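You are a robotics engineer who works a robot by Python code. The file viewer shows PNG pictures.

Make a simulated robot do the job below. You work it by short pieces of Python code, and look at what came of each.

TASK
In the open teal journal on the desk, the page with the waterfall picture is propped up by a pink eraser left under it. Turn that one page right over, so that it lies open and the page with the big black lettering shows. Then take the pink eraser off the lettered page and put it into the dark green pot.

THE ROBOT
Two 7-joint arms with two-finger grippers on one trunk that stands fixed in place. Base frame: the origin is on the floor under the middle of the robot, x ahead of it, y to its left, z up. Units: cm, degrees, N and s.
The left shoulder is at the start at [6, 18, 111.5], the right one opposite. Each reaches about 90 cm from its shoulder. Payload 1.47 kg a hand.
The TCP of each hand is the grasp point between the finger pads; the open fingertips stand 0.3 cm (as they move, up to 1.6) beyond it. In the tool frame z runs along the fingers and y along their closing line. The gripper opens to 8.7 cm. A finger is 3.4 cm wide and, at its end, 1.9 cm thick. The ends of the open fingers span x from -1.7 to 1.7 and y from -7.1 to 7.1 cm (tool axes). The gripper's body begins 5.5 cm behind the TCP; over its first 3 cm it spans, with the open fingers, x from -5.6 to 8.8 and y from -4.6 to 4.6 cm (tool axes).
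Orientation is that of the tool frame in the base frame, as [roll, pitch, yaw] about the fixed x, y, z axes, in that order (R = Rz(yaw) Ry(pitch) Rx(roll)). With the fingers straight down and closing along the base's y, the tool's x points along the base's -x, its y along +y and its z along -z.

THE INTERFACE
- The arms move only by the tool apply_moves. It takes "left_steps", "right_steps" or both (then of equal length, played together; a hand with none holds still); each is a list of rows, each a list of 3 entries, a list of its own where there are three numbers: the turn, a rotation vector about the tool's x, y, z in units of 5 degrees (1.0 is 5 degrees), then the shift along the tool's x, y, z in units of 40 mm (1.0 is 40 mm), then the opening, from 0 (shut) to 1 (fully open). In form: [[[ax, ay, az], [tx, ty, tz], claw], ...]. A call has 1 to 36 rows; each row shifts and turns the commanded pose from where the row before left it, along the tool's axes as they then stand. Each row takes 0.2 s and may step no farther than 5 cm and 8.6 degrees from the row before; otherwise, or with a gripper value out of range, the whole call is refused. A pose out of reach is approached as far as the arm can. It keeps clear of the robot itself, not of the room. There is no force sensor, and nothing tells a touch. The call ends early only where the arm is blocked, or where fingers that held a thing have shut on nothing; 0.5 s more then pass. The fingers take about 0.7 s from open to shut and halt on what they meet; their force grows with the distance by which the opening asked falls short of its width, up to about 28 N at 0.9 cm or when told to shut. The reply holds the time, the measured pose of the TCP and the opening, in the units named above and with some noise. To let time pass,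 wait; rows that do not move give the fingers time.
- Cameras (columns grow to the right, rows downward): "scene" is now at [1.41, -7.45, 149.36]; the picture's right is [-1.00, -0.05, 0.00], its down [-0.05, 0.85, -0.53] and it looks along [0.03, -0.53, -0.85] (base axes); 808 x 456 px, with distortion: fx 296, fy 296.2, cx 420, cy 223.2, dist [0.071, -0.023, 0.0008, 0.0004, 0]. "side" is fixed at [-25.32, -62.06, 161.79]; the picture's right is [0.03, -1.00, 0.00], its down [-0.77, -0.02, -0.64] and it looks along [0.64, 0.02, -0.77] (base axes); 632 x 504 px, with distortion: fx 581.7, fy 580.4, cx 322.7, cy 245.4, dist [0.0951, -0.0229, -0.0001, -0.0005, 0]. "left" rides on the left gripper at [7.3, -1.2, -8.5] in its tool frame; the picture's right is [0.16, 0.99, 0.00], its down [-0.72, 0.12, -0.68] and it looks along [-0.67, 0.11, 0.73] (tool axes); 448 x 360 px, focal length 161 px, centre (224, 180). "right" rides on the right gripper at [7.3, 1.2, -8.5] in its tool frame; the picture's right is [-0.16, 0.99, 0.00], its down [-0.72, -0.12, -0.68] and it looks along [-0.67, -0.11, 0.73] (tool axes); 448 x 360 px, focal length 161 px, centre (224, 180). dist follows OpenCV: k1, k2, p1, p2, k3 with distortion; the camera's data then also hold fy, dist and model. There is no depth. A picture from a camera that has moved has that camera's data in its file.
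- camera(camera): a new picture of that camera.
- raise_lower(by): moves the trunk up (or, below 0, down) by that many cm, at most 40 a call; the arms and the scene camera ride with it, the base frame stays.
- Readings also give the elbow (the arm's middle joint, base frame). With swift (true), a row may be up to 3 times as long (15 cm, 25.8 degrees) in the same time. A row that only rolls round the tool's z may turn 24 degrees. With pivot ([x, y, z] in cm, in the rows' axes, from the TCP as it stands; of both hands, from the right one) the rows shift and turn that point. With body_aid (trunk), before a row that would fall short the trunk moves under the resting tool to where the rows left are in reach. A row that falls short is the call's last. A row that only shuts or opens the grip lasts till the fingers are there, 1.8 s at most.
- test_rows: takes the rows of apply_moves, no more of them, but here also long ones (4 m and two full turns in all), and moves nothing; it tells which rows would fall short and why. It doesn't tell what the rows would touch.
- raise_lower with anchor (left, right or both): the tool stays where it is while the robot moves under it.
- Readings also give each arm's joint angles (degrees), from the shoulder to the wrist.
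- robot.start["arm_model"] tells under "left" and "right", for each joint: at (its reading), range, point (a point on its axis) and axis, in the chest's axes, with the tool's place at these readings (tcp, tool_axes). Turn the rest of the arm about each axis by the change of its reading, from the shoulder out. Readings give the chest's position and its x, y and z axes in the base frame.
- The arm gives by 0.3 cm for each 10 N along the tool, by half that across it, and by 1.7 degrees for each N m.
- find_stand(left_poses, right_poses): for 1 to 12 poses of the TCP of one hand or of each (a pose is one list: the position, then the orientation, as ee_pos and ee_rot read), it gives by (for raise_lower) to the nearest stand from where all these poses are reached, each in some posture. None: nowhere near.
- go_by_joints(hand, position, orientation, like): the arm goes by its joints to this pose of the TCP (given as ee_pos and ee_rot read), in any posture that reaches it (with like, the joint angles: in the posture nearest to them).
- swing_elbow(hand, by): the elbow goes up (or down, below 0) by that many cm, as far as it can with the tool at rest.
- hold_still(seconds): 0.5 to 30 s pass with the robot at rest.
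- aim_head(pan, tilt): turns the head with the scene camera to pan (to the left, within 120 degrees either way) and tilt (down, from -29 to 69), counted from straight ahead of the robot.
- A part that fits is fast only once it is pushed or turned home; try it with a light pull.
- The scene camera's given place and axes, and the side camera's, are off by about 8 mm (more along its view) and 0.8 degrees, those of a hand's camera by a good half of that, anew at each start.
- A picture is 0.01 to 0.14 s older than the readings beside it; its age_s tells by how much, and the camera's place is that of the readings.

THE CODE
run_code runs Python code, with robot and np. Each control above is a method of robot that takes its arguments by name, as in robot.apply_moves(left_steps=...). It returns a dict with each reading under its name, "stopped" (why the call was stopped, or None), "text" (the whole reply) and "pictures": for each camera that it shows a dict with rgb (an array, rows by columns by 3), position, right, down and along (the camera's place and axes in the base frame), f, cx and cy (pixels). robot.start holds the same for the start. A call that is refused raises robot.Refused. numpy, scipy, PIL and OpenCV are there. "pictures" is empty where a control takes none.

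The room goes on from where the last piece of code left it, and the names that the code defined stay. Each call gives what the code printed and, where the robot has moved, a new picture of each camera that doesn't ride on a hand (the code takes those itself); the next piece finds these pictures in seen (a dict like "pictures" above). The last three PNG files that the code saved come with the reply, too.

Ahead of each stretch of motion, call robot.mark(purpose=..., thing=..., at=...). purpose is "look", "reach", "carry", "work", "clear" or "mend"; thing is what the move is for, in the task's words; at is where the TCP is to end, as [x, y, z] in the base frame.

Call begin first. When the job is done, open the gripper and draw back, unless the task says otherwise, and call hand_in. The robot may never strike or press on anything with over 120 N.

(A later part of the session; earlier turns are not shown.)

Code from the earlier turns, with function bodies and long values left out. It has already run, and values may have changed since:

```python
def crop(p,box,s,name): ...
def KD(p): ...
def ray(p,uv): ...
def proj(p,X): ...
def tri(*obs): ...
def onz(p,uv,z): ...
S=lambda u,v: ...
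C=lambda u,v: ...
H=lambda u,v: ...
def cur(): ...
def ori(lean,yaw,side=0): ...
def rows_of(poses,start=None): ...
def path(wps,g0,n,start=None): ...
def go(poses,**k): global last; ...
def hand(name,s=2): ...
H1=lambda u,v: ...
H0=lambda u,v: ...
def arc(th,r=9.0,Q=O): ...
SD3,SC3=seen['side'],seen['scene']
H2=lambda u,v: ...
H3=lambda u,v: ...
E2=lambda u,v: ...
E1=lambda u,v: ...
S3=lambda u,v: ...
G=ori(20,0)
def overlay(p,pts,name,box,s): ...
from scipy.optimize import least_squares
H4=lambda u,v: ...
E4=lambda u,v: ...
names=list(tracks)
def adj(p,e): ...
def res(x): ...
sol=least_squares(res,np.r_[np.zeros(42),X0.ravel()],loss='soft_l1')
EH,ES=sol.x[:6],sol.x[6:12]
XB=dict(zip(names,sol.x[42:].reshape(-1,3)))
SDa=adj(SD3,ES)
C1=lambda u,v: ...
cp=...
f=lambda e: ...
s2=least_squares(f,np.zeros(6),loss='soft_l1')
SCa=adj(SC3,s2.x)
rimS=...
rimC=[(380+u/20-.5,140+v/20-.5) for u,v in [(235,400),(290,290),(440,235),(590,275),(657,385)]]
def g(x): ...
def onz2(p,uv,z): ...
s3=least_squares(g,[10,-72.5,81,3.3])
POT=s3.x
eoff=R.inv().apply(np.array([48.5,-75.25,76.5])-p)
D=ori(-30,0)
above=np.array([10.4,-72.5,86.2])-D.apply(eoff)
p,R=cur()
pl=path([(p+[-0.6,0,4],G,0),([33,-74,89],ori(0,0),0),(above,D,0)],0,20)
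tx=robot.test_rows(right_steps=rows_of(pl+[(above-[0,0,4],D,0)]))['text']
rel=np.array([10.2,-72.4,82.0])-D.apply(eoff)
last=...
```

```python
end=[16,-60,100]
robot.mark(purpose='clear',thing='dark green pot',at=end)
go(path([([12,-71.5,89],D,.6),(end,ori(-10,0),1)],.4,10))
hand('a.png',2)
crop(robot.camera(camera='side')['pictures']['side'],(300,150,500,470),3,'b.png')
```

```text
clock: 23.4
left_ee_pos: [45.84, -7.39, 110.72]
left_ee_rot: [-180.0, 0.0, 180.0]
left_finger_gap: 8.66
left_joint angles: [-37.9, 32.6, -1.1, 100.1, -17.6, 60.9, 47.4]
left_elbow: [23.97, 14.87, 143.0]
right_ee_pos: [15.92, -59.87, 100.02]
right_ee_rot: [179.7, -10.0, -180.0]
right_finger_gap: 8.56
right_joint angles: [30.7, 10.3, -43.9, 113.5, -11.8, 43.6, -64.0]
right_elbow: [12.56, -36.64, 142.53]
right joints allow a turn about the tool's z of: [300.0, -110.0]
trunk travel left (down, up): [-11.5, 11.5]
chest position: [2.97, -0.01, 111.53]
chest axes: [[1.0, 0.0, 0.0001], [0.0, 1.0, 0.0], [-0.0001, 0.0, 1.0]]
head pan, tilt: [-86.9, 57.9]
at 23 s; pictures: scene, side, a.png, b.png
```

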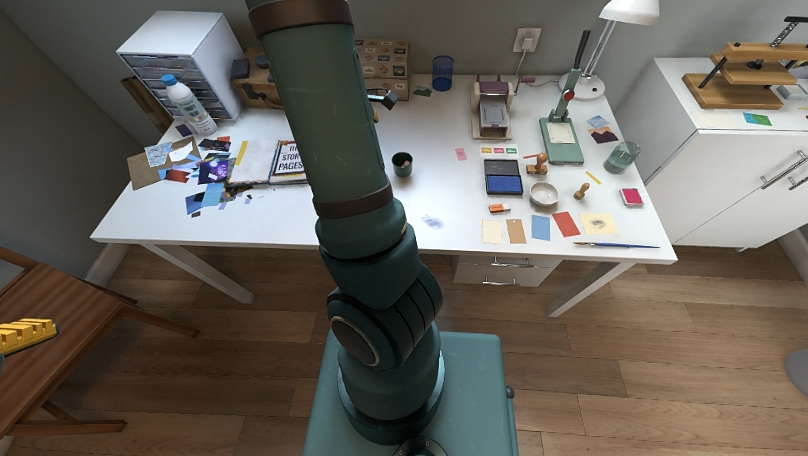

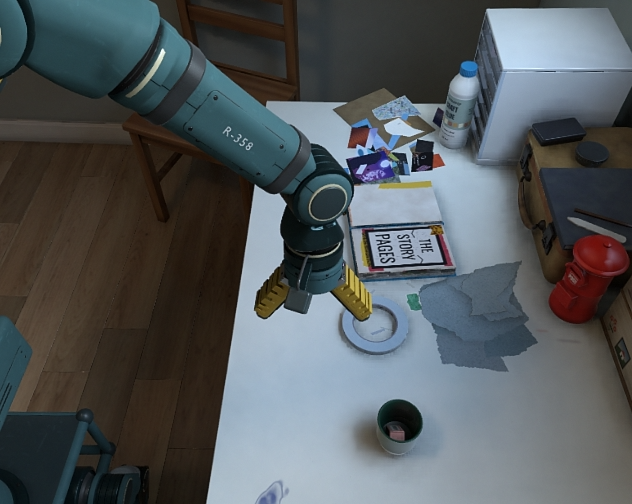

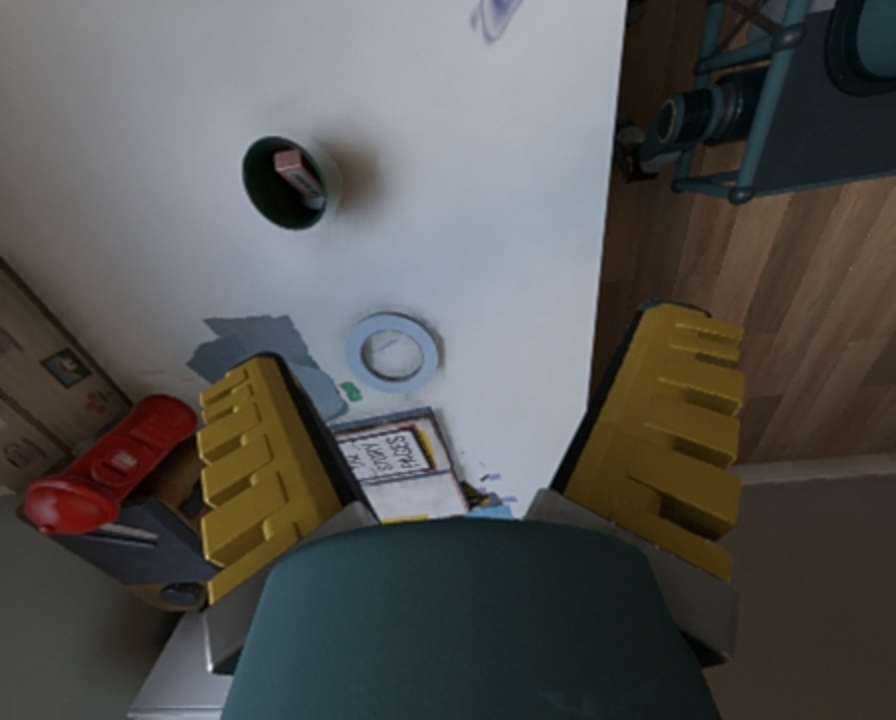

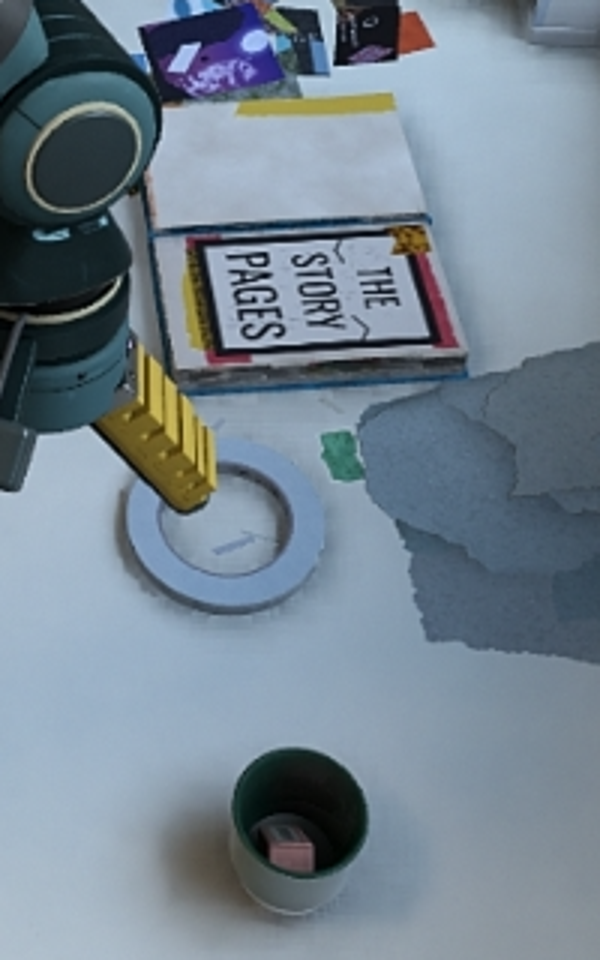

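Request:
hand_in()

```text
Handed in.
```

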